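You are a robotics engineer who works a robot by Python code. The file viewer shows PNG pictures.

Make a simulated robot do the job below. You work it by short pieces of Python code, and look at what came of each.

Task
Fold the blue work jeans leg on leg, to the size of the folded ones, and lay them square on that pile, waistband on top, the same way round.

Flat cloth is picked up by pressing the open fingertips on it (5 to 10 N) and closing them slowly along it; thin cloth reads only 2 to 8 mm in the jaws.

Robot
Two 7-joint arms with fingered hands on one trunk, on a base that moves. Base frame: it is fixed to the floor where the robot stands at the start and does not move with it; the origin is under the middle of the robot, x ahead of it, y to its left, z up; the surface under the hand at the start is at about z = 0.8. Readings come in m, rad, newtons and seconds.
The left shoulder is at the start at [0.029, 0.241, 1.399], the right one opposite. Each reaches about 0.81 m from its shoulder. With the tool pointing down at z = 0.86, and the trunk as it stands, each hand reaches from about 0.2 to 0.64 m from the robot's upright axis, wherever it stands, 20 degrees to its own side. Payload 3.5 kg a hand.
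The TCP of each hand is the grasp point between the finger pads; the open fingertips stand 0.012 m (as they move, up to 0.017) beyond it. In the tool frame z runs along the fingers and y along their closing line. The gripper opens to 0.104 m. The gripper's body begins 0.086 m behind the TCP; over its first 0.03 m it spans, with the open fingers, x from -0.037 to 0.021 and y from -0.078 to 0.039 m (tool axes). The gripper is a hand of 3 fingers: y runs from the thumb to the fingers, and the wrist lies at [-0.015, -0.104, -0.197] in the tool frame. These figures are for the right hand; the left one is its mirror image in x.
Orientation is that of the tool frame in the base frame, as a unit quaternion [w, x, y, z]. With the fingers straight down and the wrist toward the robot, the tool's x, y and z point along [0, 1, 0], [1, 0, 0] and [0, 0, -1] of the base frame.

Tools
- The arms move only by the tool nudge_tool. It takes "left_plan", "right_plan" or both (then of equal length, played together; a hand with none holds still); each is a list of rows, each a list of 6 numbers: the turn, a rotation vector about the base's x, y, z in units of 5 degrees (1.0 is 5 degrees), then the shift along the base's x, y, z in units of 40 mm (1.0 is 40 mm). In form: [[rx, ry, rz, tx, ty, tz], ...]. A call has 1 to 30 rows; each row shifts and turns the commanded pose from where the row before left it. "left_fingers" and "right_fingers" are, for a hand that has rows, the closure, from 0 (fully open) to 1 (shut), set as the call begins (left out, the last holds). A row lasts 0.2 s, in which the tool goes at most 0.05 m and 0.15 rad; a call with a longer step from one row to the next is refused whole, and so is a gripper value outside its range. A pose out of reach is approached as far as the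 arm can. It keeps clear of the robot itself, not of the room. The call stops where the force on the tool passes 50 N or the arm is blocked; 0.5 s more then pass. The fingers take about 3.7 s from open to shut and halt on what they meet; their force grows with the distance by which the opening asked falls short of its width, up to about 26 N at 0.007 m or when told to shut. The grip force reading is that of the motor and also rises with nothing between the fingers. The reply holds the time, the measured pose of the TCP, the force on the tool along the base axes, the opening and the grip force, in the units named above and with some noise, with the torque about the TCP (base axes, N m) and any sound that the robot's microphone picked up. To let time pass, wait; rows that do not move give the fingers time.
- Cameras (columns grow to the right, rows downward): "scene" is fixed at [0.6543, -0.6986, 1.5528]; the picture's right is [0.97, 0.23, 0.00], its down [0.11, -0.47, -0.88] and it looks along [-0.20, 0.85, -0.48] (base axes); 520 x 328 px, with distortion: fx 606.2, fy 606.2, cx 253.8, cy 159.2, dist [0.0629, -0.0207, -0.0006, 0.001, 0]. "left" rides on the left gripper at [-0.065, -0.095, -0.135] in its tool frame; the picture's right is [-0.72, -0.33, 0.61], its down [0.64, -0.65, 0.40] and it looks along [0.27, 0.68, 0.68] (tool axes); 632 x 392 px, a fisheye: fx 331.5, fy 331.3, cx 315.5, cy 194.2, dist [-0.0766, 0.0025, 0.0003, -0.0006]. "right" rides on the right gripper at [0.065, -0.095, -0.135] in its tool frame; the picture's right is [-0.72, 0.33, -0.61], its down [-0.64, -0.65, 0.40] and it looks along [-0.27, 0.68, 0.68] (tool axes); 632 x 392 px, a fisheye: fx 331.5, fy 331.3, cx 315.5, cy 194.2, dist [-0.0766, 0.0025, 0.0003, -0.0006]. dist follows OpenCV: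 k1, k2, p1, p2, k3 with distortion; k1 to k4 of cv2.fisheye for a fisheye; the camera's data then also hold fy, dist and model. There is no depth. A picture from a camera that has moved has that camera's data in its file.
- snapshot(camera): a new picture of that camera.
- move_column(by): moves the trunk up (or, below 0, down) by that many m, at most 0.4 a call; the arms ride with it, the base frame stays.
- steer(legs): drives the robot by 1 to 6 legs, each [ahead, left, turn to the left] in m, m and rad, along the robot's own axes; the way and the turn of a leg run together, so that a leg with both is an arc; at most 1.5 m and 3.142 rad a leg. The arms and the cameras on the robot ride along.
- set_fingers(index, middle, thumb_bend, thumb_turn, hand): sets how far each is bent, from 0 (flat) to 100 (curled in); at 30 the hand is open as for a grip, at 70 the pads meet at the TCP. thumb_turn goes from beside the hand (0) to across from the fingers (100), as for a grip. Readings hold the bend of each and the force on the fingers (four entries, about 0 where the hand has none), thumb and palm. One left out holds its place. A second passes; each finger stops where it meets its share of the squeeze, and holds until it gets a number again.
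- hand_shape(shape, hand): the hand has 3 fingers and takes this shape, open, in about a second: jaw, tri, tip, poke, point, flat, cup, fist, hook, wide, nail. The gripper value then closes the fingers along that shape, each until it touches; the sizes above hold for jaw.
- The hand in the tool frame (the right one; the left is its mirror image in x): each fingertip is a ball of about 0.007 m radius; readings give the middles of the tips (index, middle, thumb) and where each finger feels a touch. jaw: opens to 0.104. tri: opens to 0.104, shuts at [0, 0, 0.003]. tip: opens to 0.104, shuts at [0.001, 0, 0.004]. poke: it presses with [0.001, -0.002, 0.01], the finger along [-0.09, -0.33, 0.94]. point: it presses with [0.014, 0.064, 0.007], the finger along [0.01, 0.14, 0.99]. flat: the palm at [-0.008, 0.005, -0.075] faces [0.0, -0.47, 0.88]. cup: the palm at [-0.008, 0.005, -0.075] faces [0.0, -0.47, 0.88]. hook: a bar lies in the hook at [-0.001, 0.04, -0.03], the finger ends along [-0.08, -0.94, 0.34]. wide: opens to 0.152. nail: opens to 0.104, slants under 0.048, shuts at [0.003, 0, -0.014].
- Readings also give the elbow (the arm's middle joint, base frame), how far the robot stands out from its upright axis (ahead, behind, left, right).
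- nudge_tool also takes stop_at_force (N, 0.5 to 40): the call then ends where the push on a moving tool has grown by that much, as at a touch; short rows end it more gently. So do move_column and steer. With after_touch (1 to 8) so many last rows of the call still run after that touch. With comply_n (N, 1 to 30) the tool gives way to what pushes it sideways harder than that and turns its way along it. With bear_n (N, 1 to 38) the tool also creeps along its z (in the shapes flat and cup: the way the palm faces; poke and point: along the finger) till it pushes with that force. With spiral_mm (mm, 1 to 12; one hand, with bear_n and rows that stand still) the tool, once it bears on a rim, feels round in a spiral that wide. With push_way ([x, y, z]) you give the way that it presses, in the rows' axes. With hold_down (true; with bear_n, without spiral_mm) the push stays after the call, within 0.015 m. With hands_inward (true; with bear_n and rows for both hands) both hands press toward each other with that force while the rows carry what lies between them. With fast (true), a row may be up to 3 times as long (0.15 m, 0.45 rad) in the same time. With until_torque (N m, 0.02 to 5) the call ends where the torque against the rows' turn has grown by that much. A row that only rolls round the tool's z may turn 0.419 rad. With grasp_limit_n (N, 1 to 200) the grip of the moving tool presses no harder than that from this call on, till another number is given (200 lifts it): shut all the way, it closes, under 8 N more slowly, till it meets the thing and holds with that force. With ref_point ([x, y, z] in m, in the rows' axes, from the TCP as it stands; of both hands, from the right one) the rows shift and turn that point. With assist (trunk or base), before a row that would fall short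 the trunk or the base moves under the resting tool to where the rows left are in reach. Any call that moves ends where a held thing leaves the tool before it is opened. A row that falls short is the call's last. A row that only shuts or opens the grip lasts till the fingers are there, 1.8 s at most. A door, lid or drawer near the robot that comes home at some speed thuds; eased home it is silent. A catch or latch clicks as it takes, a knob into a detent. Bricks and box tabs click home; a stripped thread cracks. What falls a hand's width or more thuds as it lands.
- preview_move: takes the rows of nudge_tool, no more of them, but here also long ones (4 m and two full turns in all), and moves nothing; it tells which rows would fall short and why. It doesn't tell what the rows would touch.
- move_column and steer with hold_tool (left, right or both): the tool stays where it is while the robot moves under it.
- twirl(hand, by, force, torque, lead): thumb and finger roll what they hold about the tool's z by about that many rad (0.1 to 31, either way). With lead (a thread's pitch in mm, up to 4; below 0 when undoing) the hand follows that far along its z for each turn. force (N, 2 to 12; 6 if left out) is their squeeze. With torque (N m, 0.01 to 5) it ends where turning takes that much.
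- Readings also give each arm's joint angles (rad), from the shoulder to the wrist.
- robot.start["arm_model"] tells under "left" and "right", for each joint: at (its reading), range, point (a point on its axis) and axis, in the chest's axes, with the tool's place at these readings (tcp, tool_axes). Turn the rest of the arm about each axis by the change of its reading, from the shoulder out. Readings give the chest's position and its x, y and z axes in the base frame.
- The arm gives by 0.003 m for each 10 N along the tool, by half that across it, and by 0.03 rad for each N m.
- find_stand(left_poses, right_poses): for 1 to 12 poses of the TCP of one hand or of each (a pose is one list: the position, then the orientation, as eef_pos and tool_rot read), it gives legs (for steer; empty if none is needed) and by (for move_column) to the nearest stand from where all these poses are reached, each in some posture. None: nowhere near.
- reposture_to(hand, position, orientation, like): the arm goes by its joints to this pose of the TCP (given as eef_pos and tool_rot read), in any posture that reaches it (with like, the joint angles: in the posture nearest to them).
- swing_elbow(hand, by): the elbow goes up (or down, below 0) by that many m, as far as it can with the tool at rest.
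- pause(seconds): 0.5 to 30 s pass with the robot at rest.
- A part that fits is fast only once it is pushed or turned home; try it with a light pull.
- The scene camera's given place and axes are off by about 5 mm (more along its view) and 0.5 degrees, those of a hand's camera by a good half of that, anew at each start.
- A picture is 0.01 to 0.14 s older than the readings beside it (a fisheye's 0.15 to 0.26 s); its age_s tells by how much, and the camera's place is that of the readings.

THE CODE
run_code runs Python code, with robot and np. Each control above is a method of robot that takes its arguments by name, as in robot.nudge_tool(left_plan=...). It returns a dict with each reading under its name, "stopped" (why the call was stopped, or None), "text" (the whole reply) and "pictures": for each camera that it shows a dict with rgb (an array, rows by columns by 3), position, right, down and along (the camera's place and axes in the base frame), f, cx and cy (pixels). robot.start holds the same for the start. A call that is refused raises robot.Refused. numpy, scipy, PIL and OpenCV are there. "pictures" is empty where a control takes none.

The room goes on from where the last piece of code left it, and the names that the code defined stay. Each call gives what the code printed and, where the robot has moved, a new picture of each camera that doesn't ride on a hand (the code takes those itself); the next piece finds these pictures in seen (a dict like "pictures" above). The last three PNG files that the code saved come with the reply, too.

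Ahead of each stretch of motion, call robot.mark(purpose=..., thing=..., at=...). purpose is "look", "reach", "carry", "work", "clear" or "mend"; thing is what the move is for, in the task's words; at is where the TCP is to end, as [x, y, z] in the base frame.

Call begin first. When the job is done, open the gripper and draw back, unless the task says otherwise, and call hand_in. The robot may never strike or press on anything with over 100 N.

Request:
begin()

```text
The code runs in /workdir/runs/start0.
time: 0.0
left_eef_pos: [0.2557, 0.3778, 1.0706]
left_tool_rot: [0.001, 0.708, 0.707, -0.001]
left_force: [0.0, 0.0, 0.0]
left_torque: [0.0, 0.0, 0.0]
left_grip_width: 0.1037
left_finger_force: 0.0
left_shape: jaw
left_bend: [30.0, 30.0, 30.0, 97.0]
left_finger forces: [0.1, 0.1, 0.0, 0.0, 0.1, 0.0]
left_fingertips: [[-0.0063, 0.0583, 0.0032], [0.0116, 0.0592, 0.0033], [-0.0005, -0.0583, 0.0021]]
left_joint angles: [-0.737, 0.592, 0.595, 2.51, 0.735, -1.222, 0.187]
left_elbow: [-0.12, 0.422, 1.208]
right_eef_pos: [0.4721, 0.0223, 1.2043]
right_tool_rot: [0.0, 0.707, 0.707, 0.0]
right_force: [0.0, 0.0, 0.0]
right_torque: [0.0, 0.0, 0.0]
right_grip_width: 0.1037
right_finger_force: 0.1
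right_shape: jaw
right_bend: [30.0, 30.0, 30.0, 97.0]
right_finger forces: [0.0, 0.1, 0.1, 0.0, 0.0, 0.0]
right_fingertips: [[0.0063, 0.0584, 0.0029], [-0.011, 0.0588, 0.0039], [0.0, -0.0583, 0.0013]]
right_joint angles: [1.274, 0.133, -1.206, 1.733, 0.623, -1.805, 1.292]
right_elbow: [0.319, -0.254, 1.313]
trunk travel left (down, up): [-0.493, 0.261]
robot x, y, heading: [0.0031, 0.0001, 0.001]
stands out: [0.55, 0.24, 0.5, 0.31]
chest position: [0.0088, -0.0, 1.3993]
chest axes: [[0.9997, 0.0, -0.0245], [0.0, 1.0, 0.0], [0.0245, 0.0, 0.9997]]
at 0 s; pictures: scene
```

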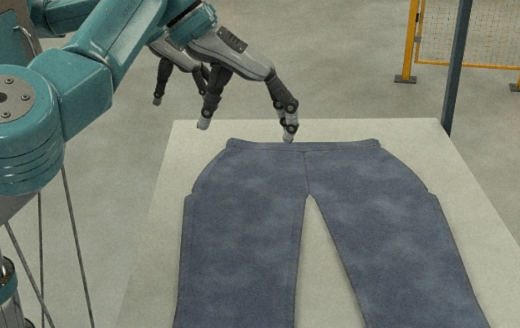

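```python
from PIL import Image
import cv2, json
print(robot.start.keys())
print(robot.start['text'])
def save(p,name,scale=2):
    im=Image.fromarray(p['rgb']); im=im.resize((im.width*scale,im.height*scale),Image.LANCZOS); im.save(name)
P={}
for c in ['scene','left','right']:
    r=robot.snapshot(camera=c)
    p=r['pictures'][c]; P[c]=p
    print(c,{k:v for k,v in p.items() if k!='rgb'})
    save(p,c+'0.png')
print(robot.start['arm_model'])
```

```text
dict_keys(['stopped', 'text', 'time', 'left_eef_pos', 'left_tool_rot', 'left_force', 'left_torque', 'left_grip_width', 'left_finger_force', 'left_shape', 'left_bend', 'left_finger forces', 'left_fingertips', 'left_joint angles', 'left_elbow', 'right_eef_pos', 'right_tool_rot', 'right_force', 'right_torque', 'right_grip_width', 'right_finger_force', 'right_shape', 'right_bend', 'right_finger forces', 'right_fingertips', 'right_joint angles', 'right_elbow', 'trunk travel left (down, up)', 'robot x, y, heading', 'stands out', 'chest position', 'chest axes', 'pictures', 'arm_model'])
time: 0.0
left_eef_pos: [0.2557, 0.3778, 1.0706]
left_tool_rot: [0.001, 0.708, 0.707, -0.001]
left_force: [0.0, 0.0, 0.0]
left_torque: [0.0, 0.0, 0.0]
left_grip_width: 0.1037
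left_finger_force: 0.0
left_shape: jaw
left_bend: [30.0, 30.0, 30.0, 97.0]
left_finger forces: [0.1, 0.1, 0.0, 0.0, 0.1, 0.0]
left_fingertips: [[-0.0063, 0.0583, 0.0032], [0.0116, 0.0592, 0.0033], [-0.0005, -0.0583, 0.0021]]
left_joint angles: [-0.737, 0.592, 0.595, 2.51, 0.735, -1.222, 0.187]
left_elbow: [-0.12, 0.422, 1.208]
right_eef_pos: [0.4721, 0.0223, 1.2043]
right_tool_rot: [0.0, 0.707, 0.707, 0.0]
right_force: [0.0, 0.0, 0.0]
right_torque: [0.0, 0.0, 0.0]
right_grip_width: 0.1037
right_finger_force: 0.1
right_shape: jaw
right_bend: [30.0, 30.0, 30.0, 97.0]
right_finger forces: [0.0, 0.1, 0.1, 0.0, 0.0, 0.0]
right_fingertips: [[0.0063, 0.0584, 0.0029], [-0.011, 0.0588, 0.0039], [0.0, -0.0583, 0.0013]]
right_joint angles: [1.274, 0.133, -1.206, 1.733, 0.623, -1.805, 1.292]
right_elbow: [0.319, -0.254, 1.313]
trunk travel left (down, up): [-0.493, 0.261]
robot x, y, heading: [0.0031, 0.0001, 0.001]
stands out: [0.55, 0.24, 0.5, 0.31]
chest position: [0.0088, -0.0, 1.3993]
chest axes: [[0.9997, 0.0, -0.0245], [0.0, 1.0, 0.0], [0.0245, 0.0, 0.9997]]
scene {'position': array([ 0.6543, -0.6986,  1.5528]), 'right': array([0.9734, 0.2291, 0.    ]), 'down': array([ 0.1103, -0.4686, -0.8765]), 'along': array([-0.2008,  0.8532, -0.4814]), 'f': 606.2, 'cx': 253.8, 'cy': 159.2, 'fy': 606.2, 'dist': array([ 0.0629, -0.0207, -0.0006,  0.001 ,  0.    ]), 'model': 'radial', 'age_s': 0.068}
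left {'position': array([0.1599, 0.3135, 1.206 ]), 'right': array([-0.3275, -0.7204, -0.6113]), 'down': array([-0.6526,  0.6404, -0.405 ]), 'along': array([ 0.6832,  0.2664, -0.6799]), 'f': 331.5, 'cx': 315.5, 'cy': 194.2, 'fy': 331.3, 'dist': array([-0.0766,  0.0025,  0.0003, -0.0006]), 'model': 'fisheye', 'age_s': 0.186}
right {'position': array([0.3773, 0.0875, 1.3392]), 'right': array([ 0.3265, -0.7185,  0.614 ]), 'down': array([-0.6523, -0.6415, -0.4037]), 'along': array([ 0.684 , -0.2687, -0.6782]), 'f': 331.5, 'cx': 315.5, 'cy': 194.2, 'fy': 331.3, 'dist': array([-0.0766,  0.0025,  0.0003, -0.0006]), 'model': 'fisheye', 'age_s': 0.214}
{'left': {'at': [-0.73601, 0.59132, 0.59498, 2.51013, 0.73566, -1.22173, 0.1871], 'range': [[-1.15192, 2.96706], [-0.40143, 2.56563], [-2.56563, 2.56563], [0.03491, 2.51327], [-2.86234, 2.86234], [-2.00713, 2.00713], [-3.00197, 3.00197]], 'point': [[0.02, 0.1735, 0.0], [0.02, 0.2405, 0.0], [-0.0304, 0.291, -0.0557], [-0.1244, 0.422, -0.1949], [-0.0314, 0.4266, -0.1857], [0.1458, 0.3935, -0.1279], [0.1799, 0.3933, -0.171]], 'axis': [[0.0, -1.0, 0.0], [0.7412, 0.0, -0.6713], [0.5573, -0.5575, 0.6153], [0.1054, -0.6876, -0.7184], [-0.9361, 0.1753, -0.3051], [-0.1471, -0.9826, -0.1131], [-0.6206, 0.0026, 0.7842]], 'slides': [False, False, False, False, False, False, False], 'tcp': [0.2549, 0.3778, -0.3226], 'tool_axes': [[0.0013, 1.0, -0.0023], [0.9997, -0.0012, 0.0237], [0.0237, -0.0024, -0.9997]]}, 'right': {'at': [1.27339, 0.13212, -1.20655, 1.73276, 0.62361, -1.80415, 1.29119], 'range': [[-1.15192, 2.96706], [-0.40143, 2.56563], [-2.56563, 2.56563], [0.03491, 2.51327], [-2.86234, 2.86234], [-2.00713, 2.00713], [-3.00197, 3.00197]], 'point': [[0.02, -0.1735, 0.0], [0.02, -0.2405, 0.0], [0.1057, -0.2524, -0.0263], [0.3122, -0.2537, -0.0789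], [0.346, -0.1698, -0.0547], [0.3586, 0.0073, 0.011], [0.3928, 0.0073, -0.032]], 'axis': [[0.0, -1.0, 0.0], [-0.2931, 0.0, -0.9561], [0.9478, -0.1318, -0.2905], [0.2289, -0.3532, 0.9071], [0.0664, 0.9353, 0.3474], [0.753, -0.2755, 0.5976], [0.6216, -0.0005, -0.7834]], 'slides': [False, False, False, False, False, False, False], 'tcp': [0.4679, 0.0223, -0.1836], 'tool_axes': [[-0.0002, 1.0, -0.0007], [0.9997, 0.0002, 0.025], [0.025, -0.0007, -0.9997]]}}
at 0 s; pictures: scene0.png, left0.png, right0.png
```

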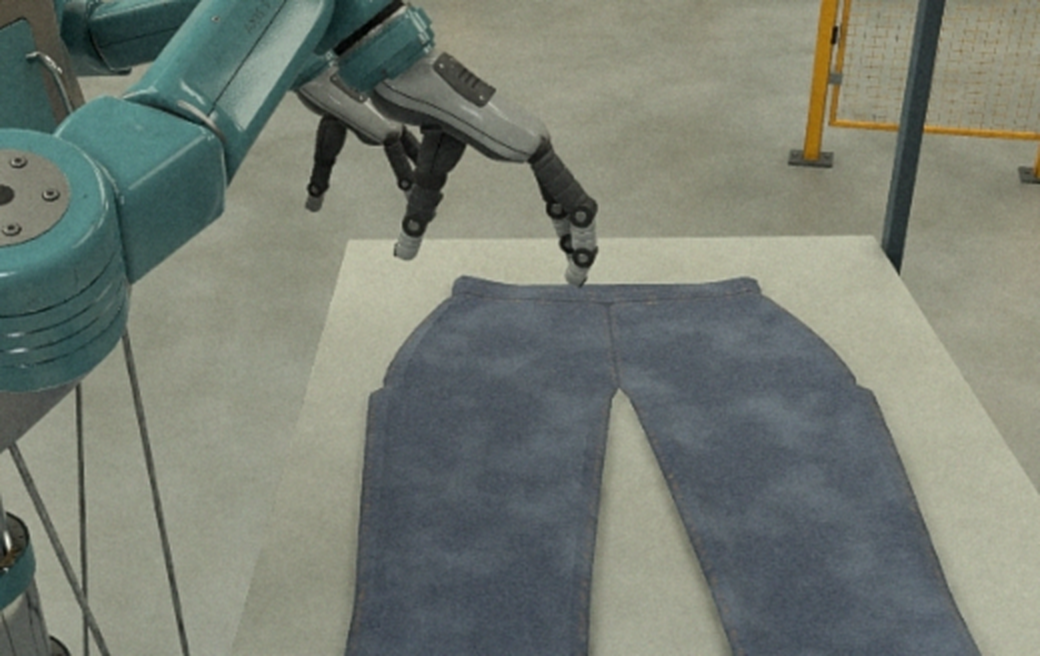

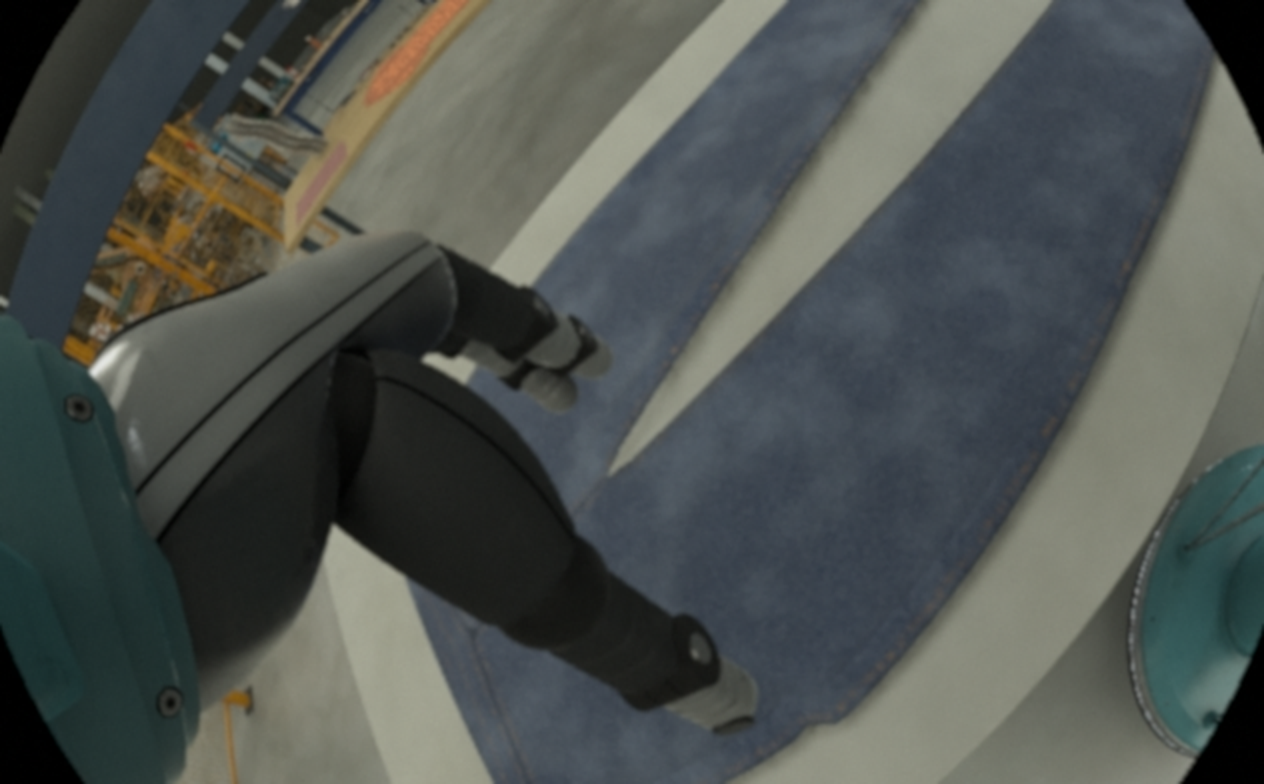

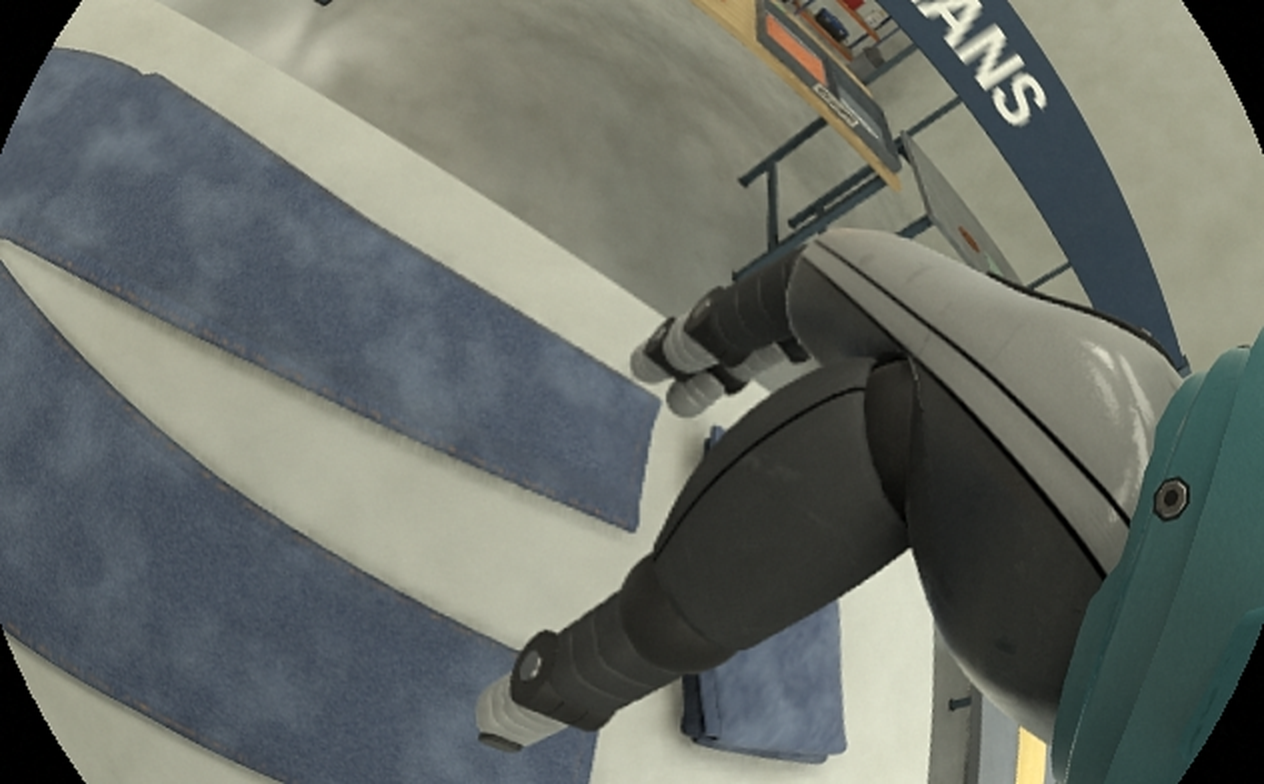

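```python
from PIL import ImageDraw
def proj(p,X):
    X=np.asarray(X,float); d=X-np.asarray(p['position'])
    x=d@np.asarray(p['right']); y=d@np.asarray(p['down']); z=d@np.asarray(p['along'])
    D=p['dist']
    if p['model']=='fisheye':
        r=np.hypot(x,y); th=np.arctan2(r,z); t2=th*th
        td=th*(1+D[0]*t2+D[1]*t2**2+D[2]*t2**3+D[3]*t2**4)
        s=td/np.maximum(r,1e-9)
        u=p['f']*x*s+p['cx']; v=p['fy']*y*s+p['cy']; ok=th<1.25
    else:
        zz=np.maximum(z,1e-6); a=x/zz;b=y/zz;r2=a*a+b*b
        k=1+D[0]*r2+D[1]*r2**2+D[4]*r2**3
        u=p['f']*(a*k+2*D[2]*a*b+D[3]*(r2+2*a*a))+p['cx']; v=p['fy']*(b*k+D[2]*(r2+2*b*b)+2*D[3]*a*b)+p['cy']; ok=(z>0)&(r2<0.6)
    return u,v,ok
def ray(p,u,v):
    K=np.array([[p['f'],0,p['cx']],[0,p['fy'],p['cy']],[0,0,1.]])
    if p['model']=='fisheye':
        a=(u-p['cx'])/p['f']; b=(v-p['cy'])/p['fy']; td=np.hypot(a,b); th=td; D=p['dist']
        for i in range(30):
            t2=th*th; th=td/(1+D[0]*t2+D[1]*t2**2+D[2]*t2**3+D[3]*t2**4)
        c=np.array([np.sin(th)*a/max(td,1e-9),np.sin(th)*b/max(td,1e-9),np.cos(th)])
    else:
        q=cv2.undistortPoints(np.array([[[u,v]]],float),K,np.asarray(p['dist'],float))[0,0]; c=np.array([q[0],q[1],1.]); c/=np.linalg.norm(c)
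    return c[0]*np.asarray(p['right'])+c[1]*np.asarray(p['down'])+c[2]*np.asarray(p['along'])
def hit(p,u,v,z=0.8):
    d=ray(p,u,v); o=np.asarray(p['position']); return o+d*(z-o[2])/d[2]
def tri(obs):
    A=np.zeros((3,3));b=np.zeros(3)
    for p,u,v in obs:
        d=ray(p,u,v);M=np.eye(3)-np.outer(d,d);A+=M;b+=M@np.asarray(p['position'])
    X=np.linalg.solve(A,b)
    return X,[float(np.linalg.norm(np.cross(X-np.asarray(p['position']),ray(p,u,v)))) for p,u,v in obs]
def ortho(p,name=None,z=0.8,xr=(0.1,1.2),yr=(-1.1,0.9),res=0.0015,grid=0.1,gain=1.0):
    # image: up = +x, left = +y
    xs=np.arange(xr[1],xr[0],-res); ys=np.arange(yr[1],yr[0],-res)
    X,Y=np.meshgrid(xs,ys,indexing='ij')
    u,v,ok=proj(p,np.stack([X,Y,np.full_like(X,z)],-1))
    im=cv2.remap(p['rgb'],u.astype(np.float32),v.astype(np.float32),cv2.INTER_CUBIC); im[~ok]=0
    im=np.clip(im*gain,0,255).astype(np.uint8)
    I=Image.fromarray(im); d=ImageDraw.Draw(I,'RGBA')
    if grid:
        for x in np.arange(np.ceil(xr[0]/grid)*grid,xr[1],grid):
            r=(xr[1]-x)/res; d.line([(0,r),(I.width,r)],fill=(255,255,0,70)); d.text((2,r),'%.2f'%x,fill=(255,0,0,255))
        for y in np.arange(np.ceil(yr[0]/grid)*grid,yr[1],grid):
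            c=(yr[1]-y)/res; d.line([(c,0),(c,I.height)],fill=(255,255,0,70)); d.text((c+2,2),'%.2f'%y,fill=(255,0,0,255))
    if name: I.save(name)
    return I
for c in P: ortho(P[c],'o_'+c+'.png')
```

```text
at 0 s; pictures: o_scene.png, o_left.png, o_right.png
```

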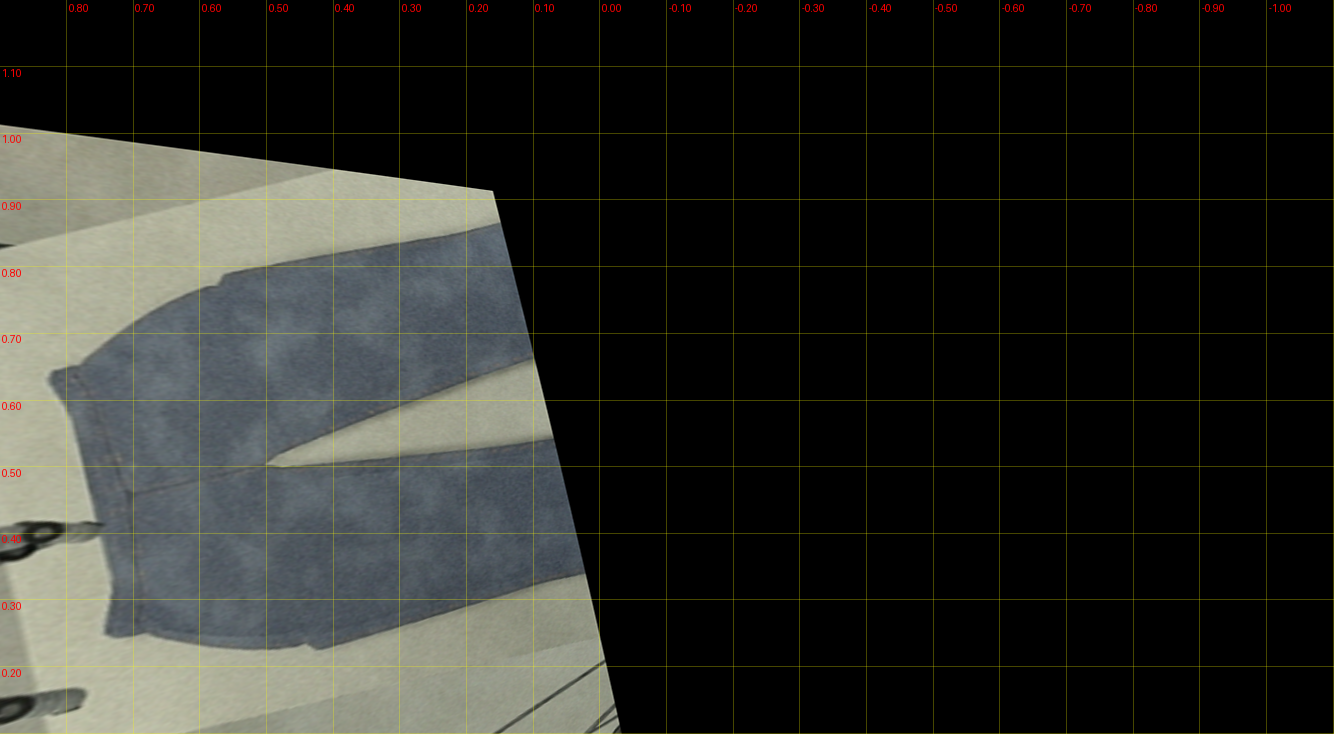

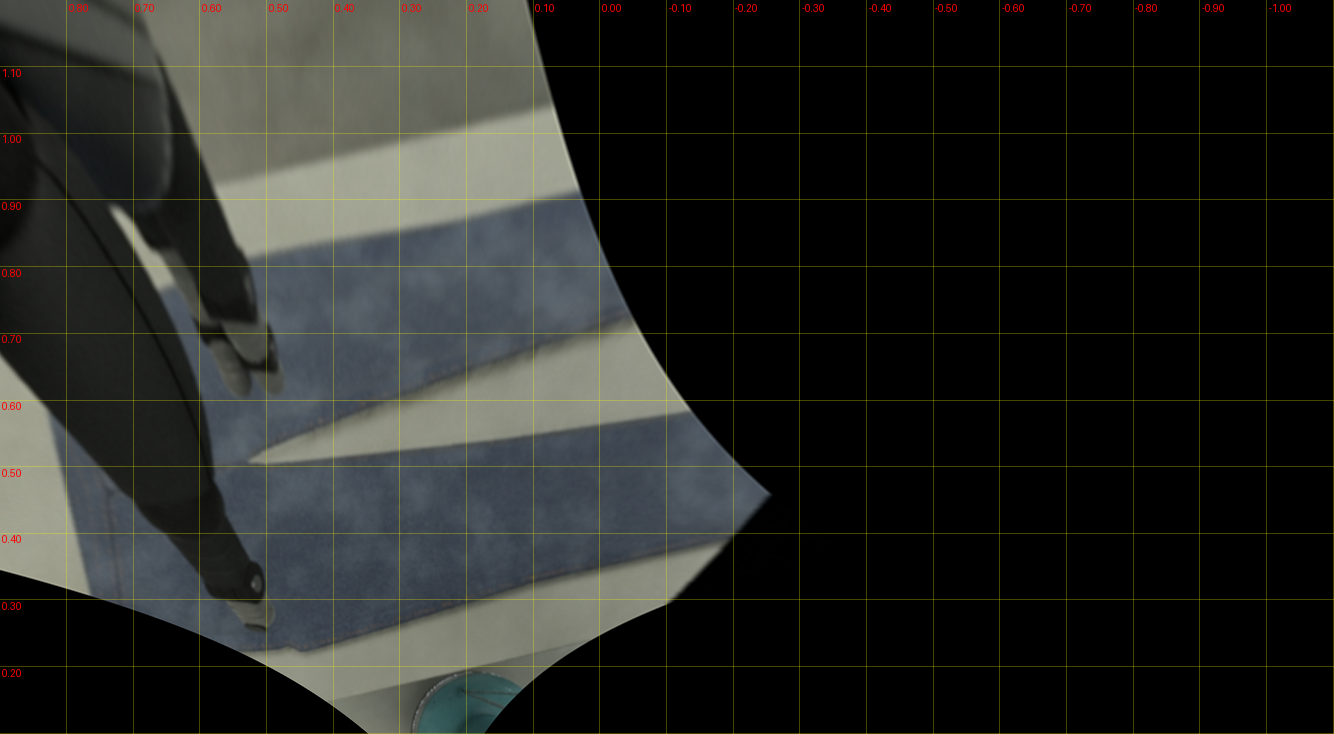

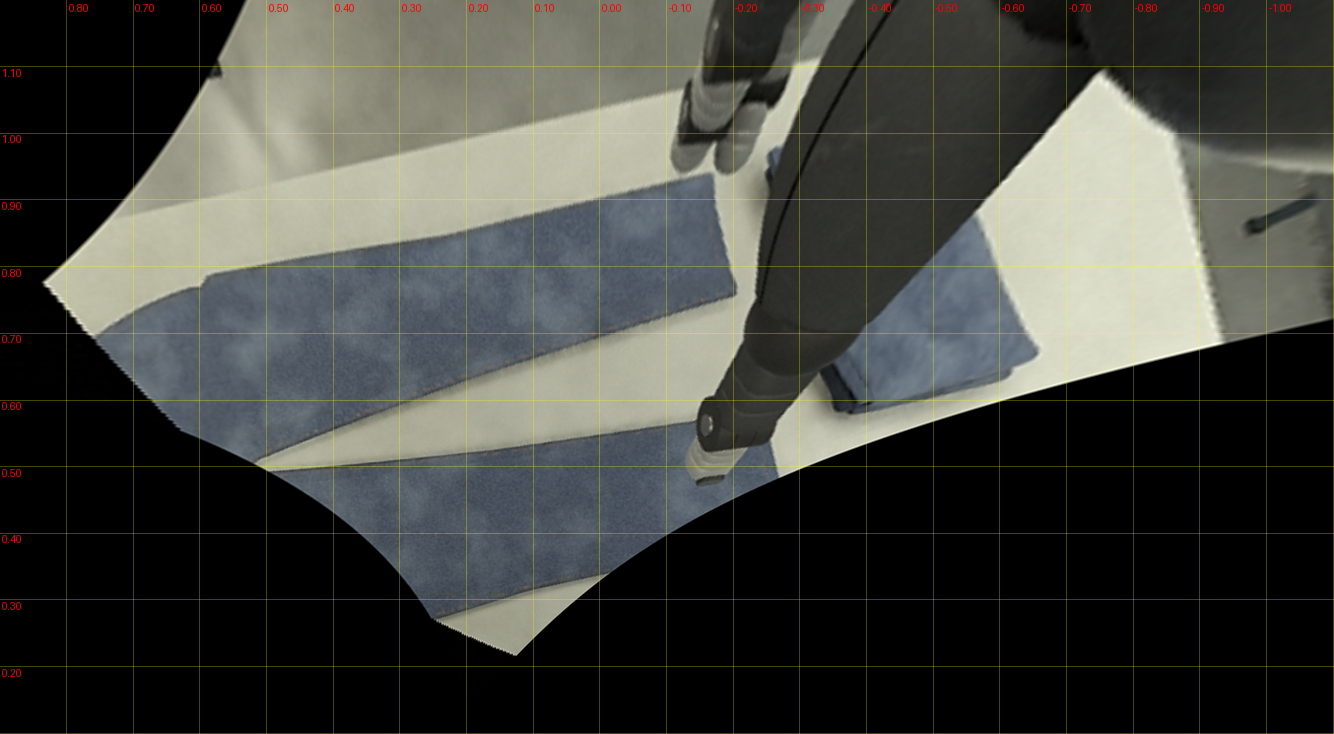

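```python
ims=[robot.snapshot(camera='right')['pictures']['right']['rgb'].astype(float) for i in range(6)]
avg=np.mean(ims,0).astype(np.uint8)
Image.fromarray(avg[190:392,300:480]).resize((900,1010),Image.BICUBIC).save('z.png')
P['right']=dict(P['right'],rgb=avg)
ims=[robot.snapshot(camera='scene')['pictures']['scene']['rgb'].astype(float) for i in range(8)]
avg=np.mean(ims,0).astype(np.uint8)
P['scene']=dict(P['scene'],rgb=avg)
Image.fromarray(avg[110:328,140:520]).resize((1520,872),Image.BICUBIC).save('z2.png')
import inspect
print([m for m in dir(robot) if not m.startswith('_')])
```

```text
['Refused', 'start']
at 0 s; pictures: z.png, z2.png
```

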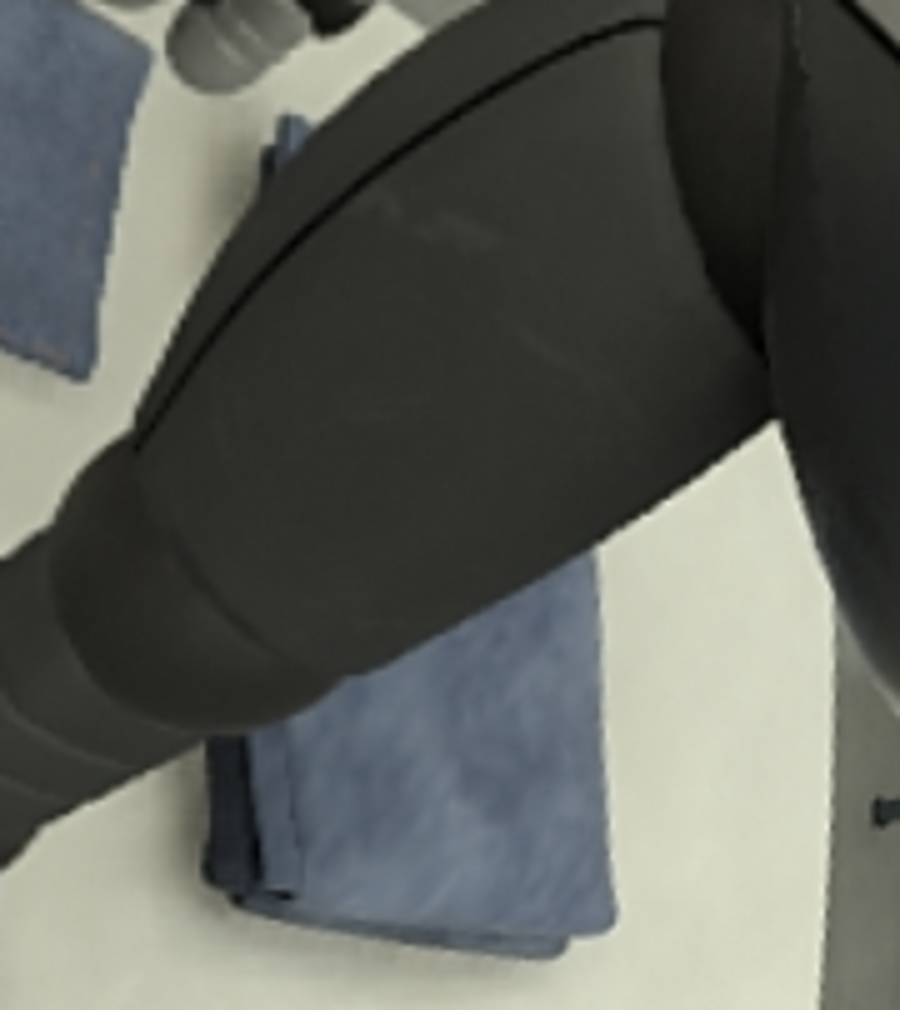

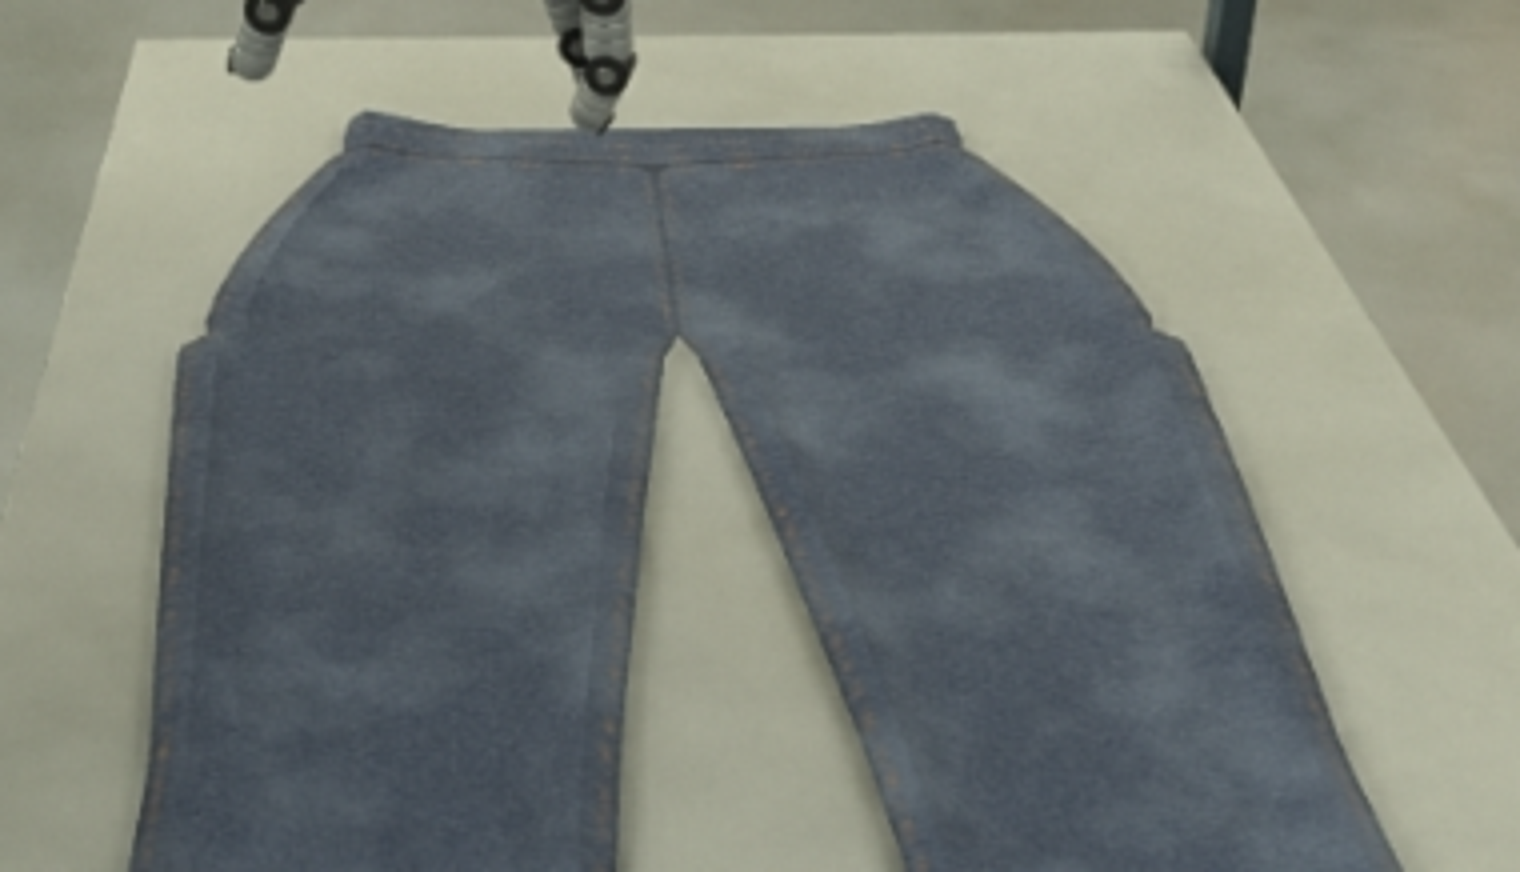

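```python
from scipy.spatial.transform import Rotation as Rot
TH=0.231
A_=np.array([np.cos(TH),np.sin(TH),0]);B_=np.array([-np.sin(TH),np.cos(TH),0]);Z_=np.array([0,0,1.])
def W(a,b,z): return a*A_+b*B_+z*Z_
def T(X): X=np.asarray(X); return np.array([X@A_,X@B_,X[2]])
R0=np.array([[0,1,0],[1,0,0],[0,0,-1.]]).T
def RT(yaw=0,pitch=0,roll=0):
    # yaw about z (deg, relative to table axes); pitch>0 : fingers lean forward (away from wrist side); roll about the closing line
    return Rot.from_euler('z',TH+np.radians(yaw))*Rot.from_euler('y',-np.radians(pitch))*Rot.from_euler('x',np.radians(roll))*Rot.from_matrix(R0)
def q(R): x=R.as_quat(); return [float(x[3]),float(x[0]),float(x[1]),float(x[2])]
def Rq(qq): return Rot.from_quat([qq[1],qq[2],qq[3],qq[0]])
def pose(a,b,z,R): return [float(v) for v in W(a,b,z)]+q(R)
def orthoT(p,name=None,z=0.8,ar=(0.15,1.1),br=(-1.15,0.85),res=0.0015,grid=0.1,gain=1.0):
    xs=np.arange(ar[1],ar[0],-res); ys=np.arange(br[1],br[0],-res)
    X,Y=np.meshgrid(xs,ys,indexing='ij')
    u,v,ok=proj(p,X[...,None]*A_+Y[...,None]*B_+z*Z_)
    im=cv2.remap(p['rgb'],u.astype(np.float32),v.astype(np.float32),cv2.INTER_CUBIC); im[~ok]=0
    im=np.clip(im*gain,0,255).astype(np.uint8)
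    I=Image.fromarray(im); d=ImageDraw.Draw(I,'RGBA')
    if grid:
        for x in np.arange(np.ceil(ar[0]/grid)*grid,ar[1],grid):
            r=(ar[1]-x)/res; d.line([(0,r),(I.width,r)],fill=(255,255,0,70)); d.text((2,r),'%.2f'%x,fill=(255,0,0,255))
        for y in np.arange(np.ceil(br[0]/grid)*grid,br[1],grid):
            c=(br[1]-y)/res; d.line([(c,0),(c,I.height)],fill=(255,255,0,70)); d.text((c+2,2),'%.2f'%y,fill=(255,0,0,255))
    if name: I.save(name)
    return I
for c in P: orthoT(P[c],'o_'+c+'.png',z=0.805)
for pit in [0,20,35]:
  for (bl,br) in [(0.6,-0.3),(0.45,-0.2)]:
    try:
        r=robot.find_stand(left_poses=[pose(0.84,bl,0.81,RT(0,pit)),pose(0.38,bl,0.81,RT(0,0))],right_poses=[pose(0.85,br,0.81,RT(0,pit)),pose(0.37,br,0.81,RT(0,0))])
        print(pit,bl,br,r['text'])
    except Exception as e: print(e)
```

```text
0 0.6 -0.3 legs: None
by: None
0 0.45 -0.2 legs: None
by: None
20 0.6 -0.3 legs: None
by: None
20 0.45 -0.2 legs: None
by: None
35 0.6 -0.3 legs: None
by: None
35 0.45 -0.2 legs: None
by: None
at 0 s; pictures: scene, o_scene.png, o_left.png, o_right.png
```

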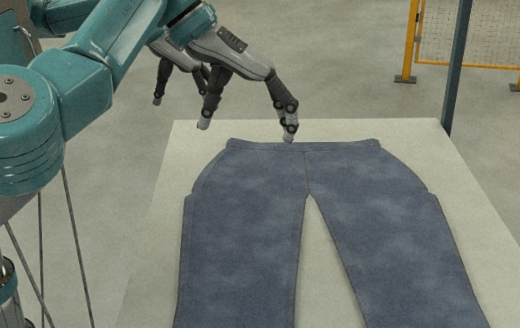

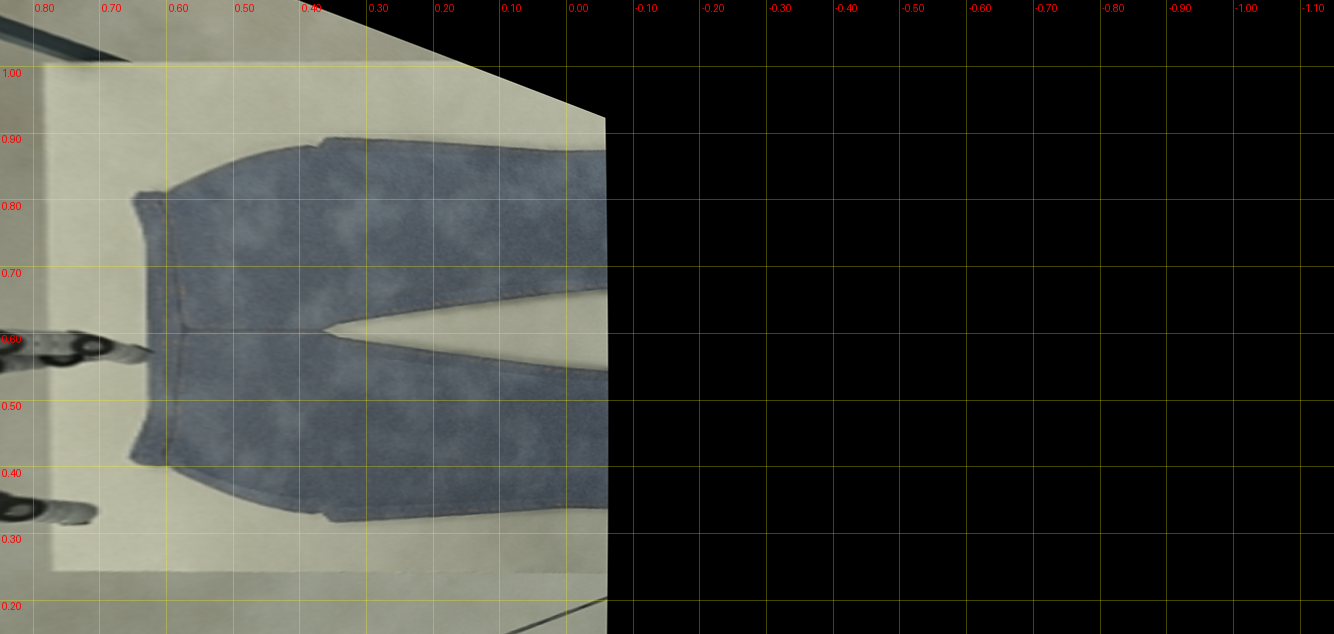

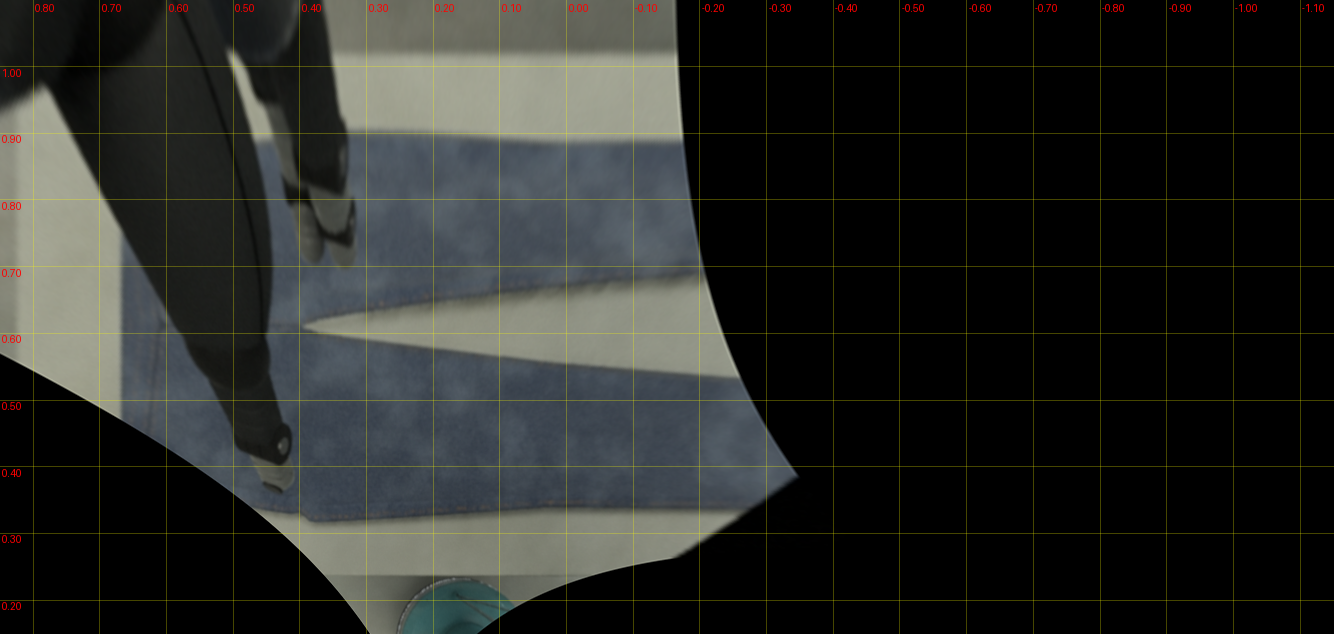

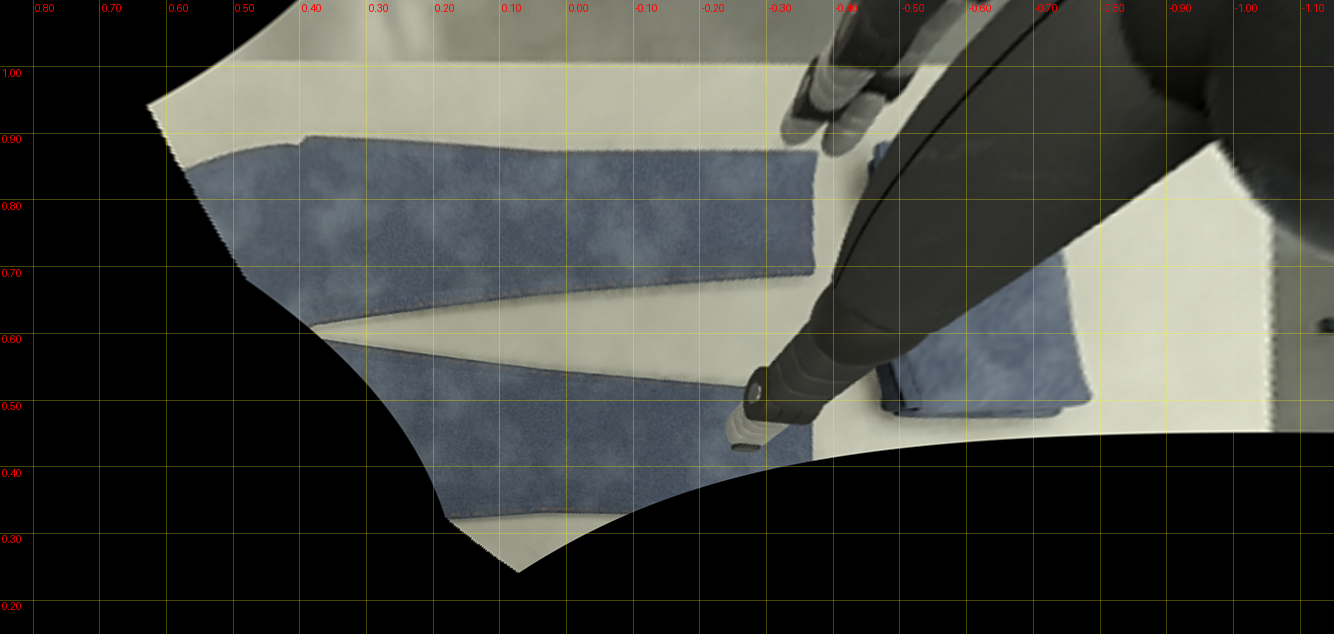

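```python
def fs(L,R):
    kw={}
    if L: kw['left_poses']=L
    if R: kw['right_poses']=R
    try:
        r=robot.find_stand(**kw); return r['text'].replace('\n',' ')
    except Exception as e: return str(e)
for a in [0.6,0.65,0.7,0.75,0.8,0.85]:
  for pit in [0,25]:
    print(a,pit,fs(None,[pose(a,-0.24,0.81,RT(0,pit))]))
for a in [0.3,0.25,0.2,0.15,0.1]:
    print(a,fs(None,[pose(a,-0.3,0.81,RT(0,0))]))
for a in [0.37,0.6,0.85]:
    print(a,fs([pose(a,0.6,0.81,RT(0,0))],[pose(a,-0.3,0.81,RT(0,0))]))
```

```text
0.6 0 legs: [] by: -0.3
0.6 25 legs: [] by: -0.3
0.65 0 legs: [] by: -0.4
0.65 25 legs: [] by: -0.3
0.7 0 legs: [[0.075, 0.0, 0.0], [0.0, 0.0, 0.262]] by: -0.3
0.7 25 legs: [] by: -0.4
0.75 0 legs: [[0.15, 0.0, 0.0], [0.0, 0.0, 0.262]] by: -0.2
0.75 25 legs: [[0.075, 0.0, 0.0], [0.0, 0.0, 0.262]] by: -0.3
0.8 0 legs: [[0.075, 0.0, 0.0], [0.0, 0.0, 0.524]] by: -0.3
0.8 25 legs: [[0.075, 0.0, 0.0], [0.0, 0.0, 0.262]] by: -0.3
0.85 0 legs: [[0.075, 0.0, 0.0], [0.0, 0.0, 1.047]] by: -0.3
0.85 25 legs: [[0.075, 0.0, 0.0], [0.0, 0.0, 0.524]] by: -0.3
0.3 legs: [] by: 0.0
0.25 legs: [] by: 0.0
0.2 legs: [] by: 0.0
0.15 legs: [] by: 0.0
0.1 legs: [] by: 0.0
0.37 legs: [] by: -0.2
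0.6 legs: [[0.075, 0.15, 0.0]] by: -0.2
0.85 legs: [[1.05, 0.3, 0.0], [0.0, 0.0, 0.262]] by: -0.2
at 0 s; pictures: scene
```

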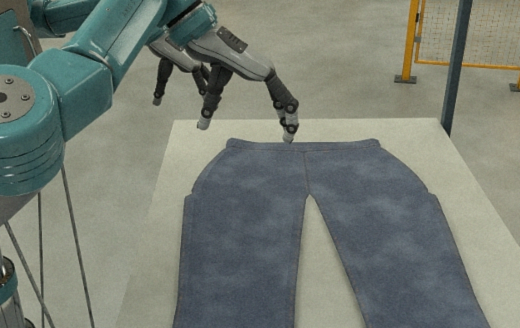

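```python
Image.fromarray(P['scene']['rgb'][0:328,0:180]).resize((720,1312),Image.BICUBIC).save('z.png')
ims=[robot.snapshot(camera='left')['pictures']['left']['rgb'].astype(float) for i in range(6)]
P['left']=dict(P['left'],rgb=np.mean(ims,0).astype(np.uint8))
Image.fromarray(P['left']['rgb'][130:392,500:632]).resize((528,1048),Image.BICUBIC).save('z2.png')
for z in [0.15,0.2,0.25,0.3]:
    print(z,hit(P['left'],593,274,z).round(3),[hit(P['left'],u,v,z).round(3) for u,v in [(566,310),(580,255),(625,225),(590,372)]])
for uv in [(63,170),(93,328),(40,195),(42,328),(8,225),(50,328),(17,275)]:
    d=ray(P['scene'],*uv);o=P['scene']['position']
    print(uv,[(o+d*(y-o[1])/d[1]).round(3) for y in (-0.1,0,0.1,0.2)])
AM=robot.start['arm_model']
def fk(hand,qj):
    m=AM[hand]; Rr=np.eye(3); t=np.zeros(3); pts=[]
    for i in range(7):
        ax=np.array(m['axis'][i]);ax/=np.linalg.norm(ax); pt=np.array(m['point'][i])
        pts.append(Rr@pt+t)
        Ri=Rot.from_rotvec(ax*(qj[i]-m['at'][i])).as_matrix()
        t=Rr@(pt-Ri@pt)+t; Rr=Rr@Ri
    return Rr@np.array(m['tcp'])+t, Rr@np.array(m['tool_axes']).T, pts
for h in ['left','right']:
    p_,R_,pts=fk(h,np.zeros(7)); print(h,p_.round(3),R_.round(2),np.array(pts).round(3))
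```

```text
0.15 [0.171 0.036 0.15 ] [array([0.151, 0.176, 0.15 ]), array([0.255, 0.035, 0.15 ]), array([ 0.192, -0.169,  0.15 ]), array([-0.095,  0.204,  0.15 ])]
0.2 [0.171 0.049 0.2  ] [array([0.151, 0.183, 0.2  ]), array([0.251, 0.049, 0.2  ]), array([ 0.191, -0.146,  0.2  ]), array([-0.083,  0.209,  0.2  ])]
0.25 [0.17  0.062 0.25 ] [array([0.151, 0.189, 0.25 ]), array([0.246, 0.062, 0.25 ]), array([ 0.189, -0.123,  0.25 ]), array([-0.071,  0.214,  0.25 ])]
0.3 [0.17  0.075 0.3  ] [array([0.152, 0.196, 0.3  ]), array([0.242, 0.075, 0.3  ]), array([ 0.187, -0.1  ,  0.3  ]), array([-0.059,  0.219,  0.3  ])]
(63, 170) [array([ 0.264, -0.1  ,  1.168]), array([0.199, 0.   , 1.104]), array([0.134, 0.1  , 1.039]), array([0.069, 0.2  , 0.975])]
(93, 328) [array([ 0.269, -0.1  ,  0.9  ]), array([0.205, 0.   , 0.791]), array([0.141, 0.1  , 0.682]), array([0.076, 0.2  , 0.573])]
(40, 195) [array([ 0.224, -0.1  ,  1.125]), array([0.152, 0.   , 1.053]), array([0.081, 0.1  , 0.982]), array([0.009, 0.2  , 0.91 ])]
(42, 328) [array([ 0.183, -0.1  ,  0.882]), array([0.105, 0.   , 0.769]), array([0.026, 0.1  , 0.657]), array([-0.053,  0.2  ,  0.545])]
(8, 225) [array([ 0.166, -0.1  ,  1.068]), array([0.084, 0.   , 0.987]), array([0.002, 0.1  , 0.906]), array([-0.079,  0.2  ,  0.825])]
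(50, 328) [array([ 0.197, -0.1  ,  0.884]), array([0.121, 0.   , 0.773]), array([0.044, 0.1  , 0.661]), array([-0.032,  0.2  ,  0.549])]
(17, 275) [array([ 0.161, -0.1  ,  0.98 ]), array([0.079, 0.   , 0.884]), array([-0.003,  0.1  ,  0.788]), array([-0.086,  0.2  ,  0.692])]
left [-0.015  0.226 -0.8  ] [[ 0.   0.8 -0.6]
 [ 1.  -0.   0. ]
 [ 0.  -0.6 -0.8]] [[ 0.02   0.174  0.   ]
 [ 0.02   0.24   0.   ]
 [ 0.02   0.241 -0.091]
 [ 0.049  0.241 -0.302]
 [ 0.02   0.241 -0.391]
 [ 0.02   0.241 -0.58 ]
 [ 0.02   0.241 -0.635]]
right [-0.016 -0.226 -0.8  ] [[ 0.   0.8 -0.6]
 [ 1.  -0.  -0. ]
 [-0.  -0.6 -0.8]] [[ 0.02  -0.174  0.   ]
 [ 0.02  -0.24   0.   ]
 [ 0.02  -0.24  -0.09 ]
 [ 0.049 -0.241 -0.302]
 [ 0.02  -0.241 -0.391]
 [ 0.02  -0.241 -0.58 ]
 [ 0.02  -0.241 -0.635]]
at 0 s; pictures: z.png, z2.png
```

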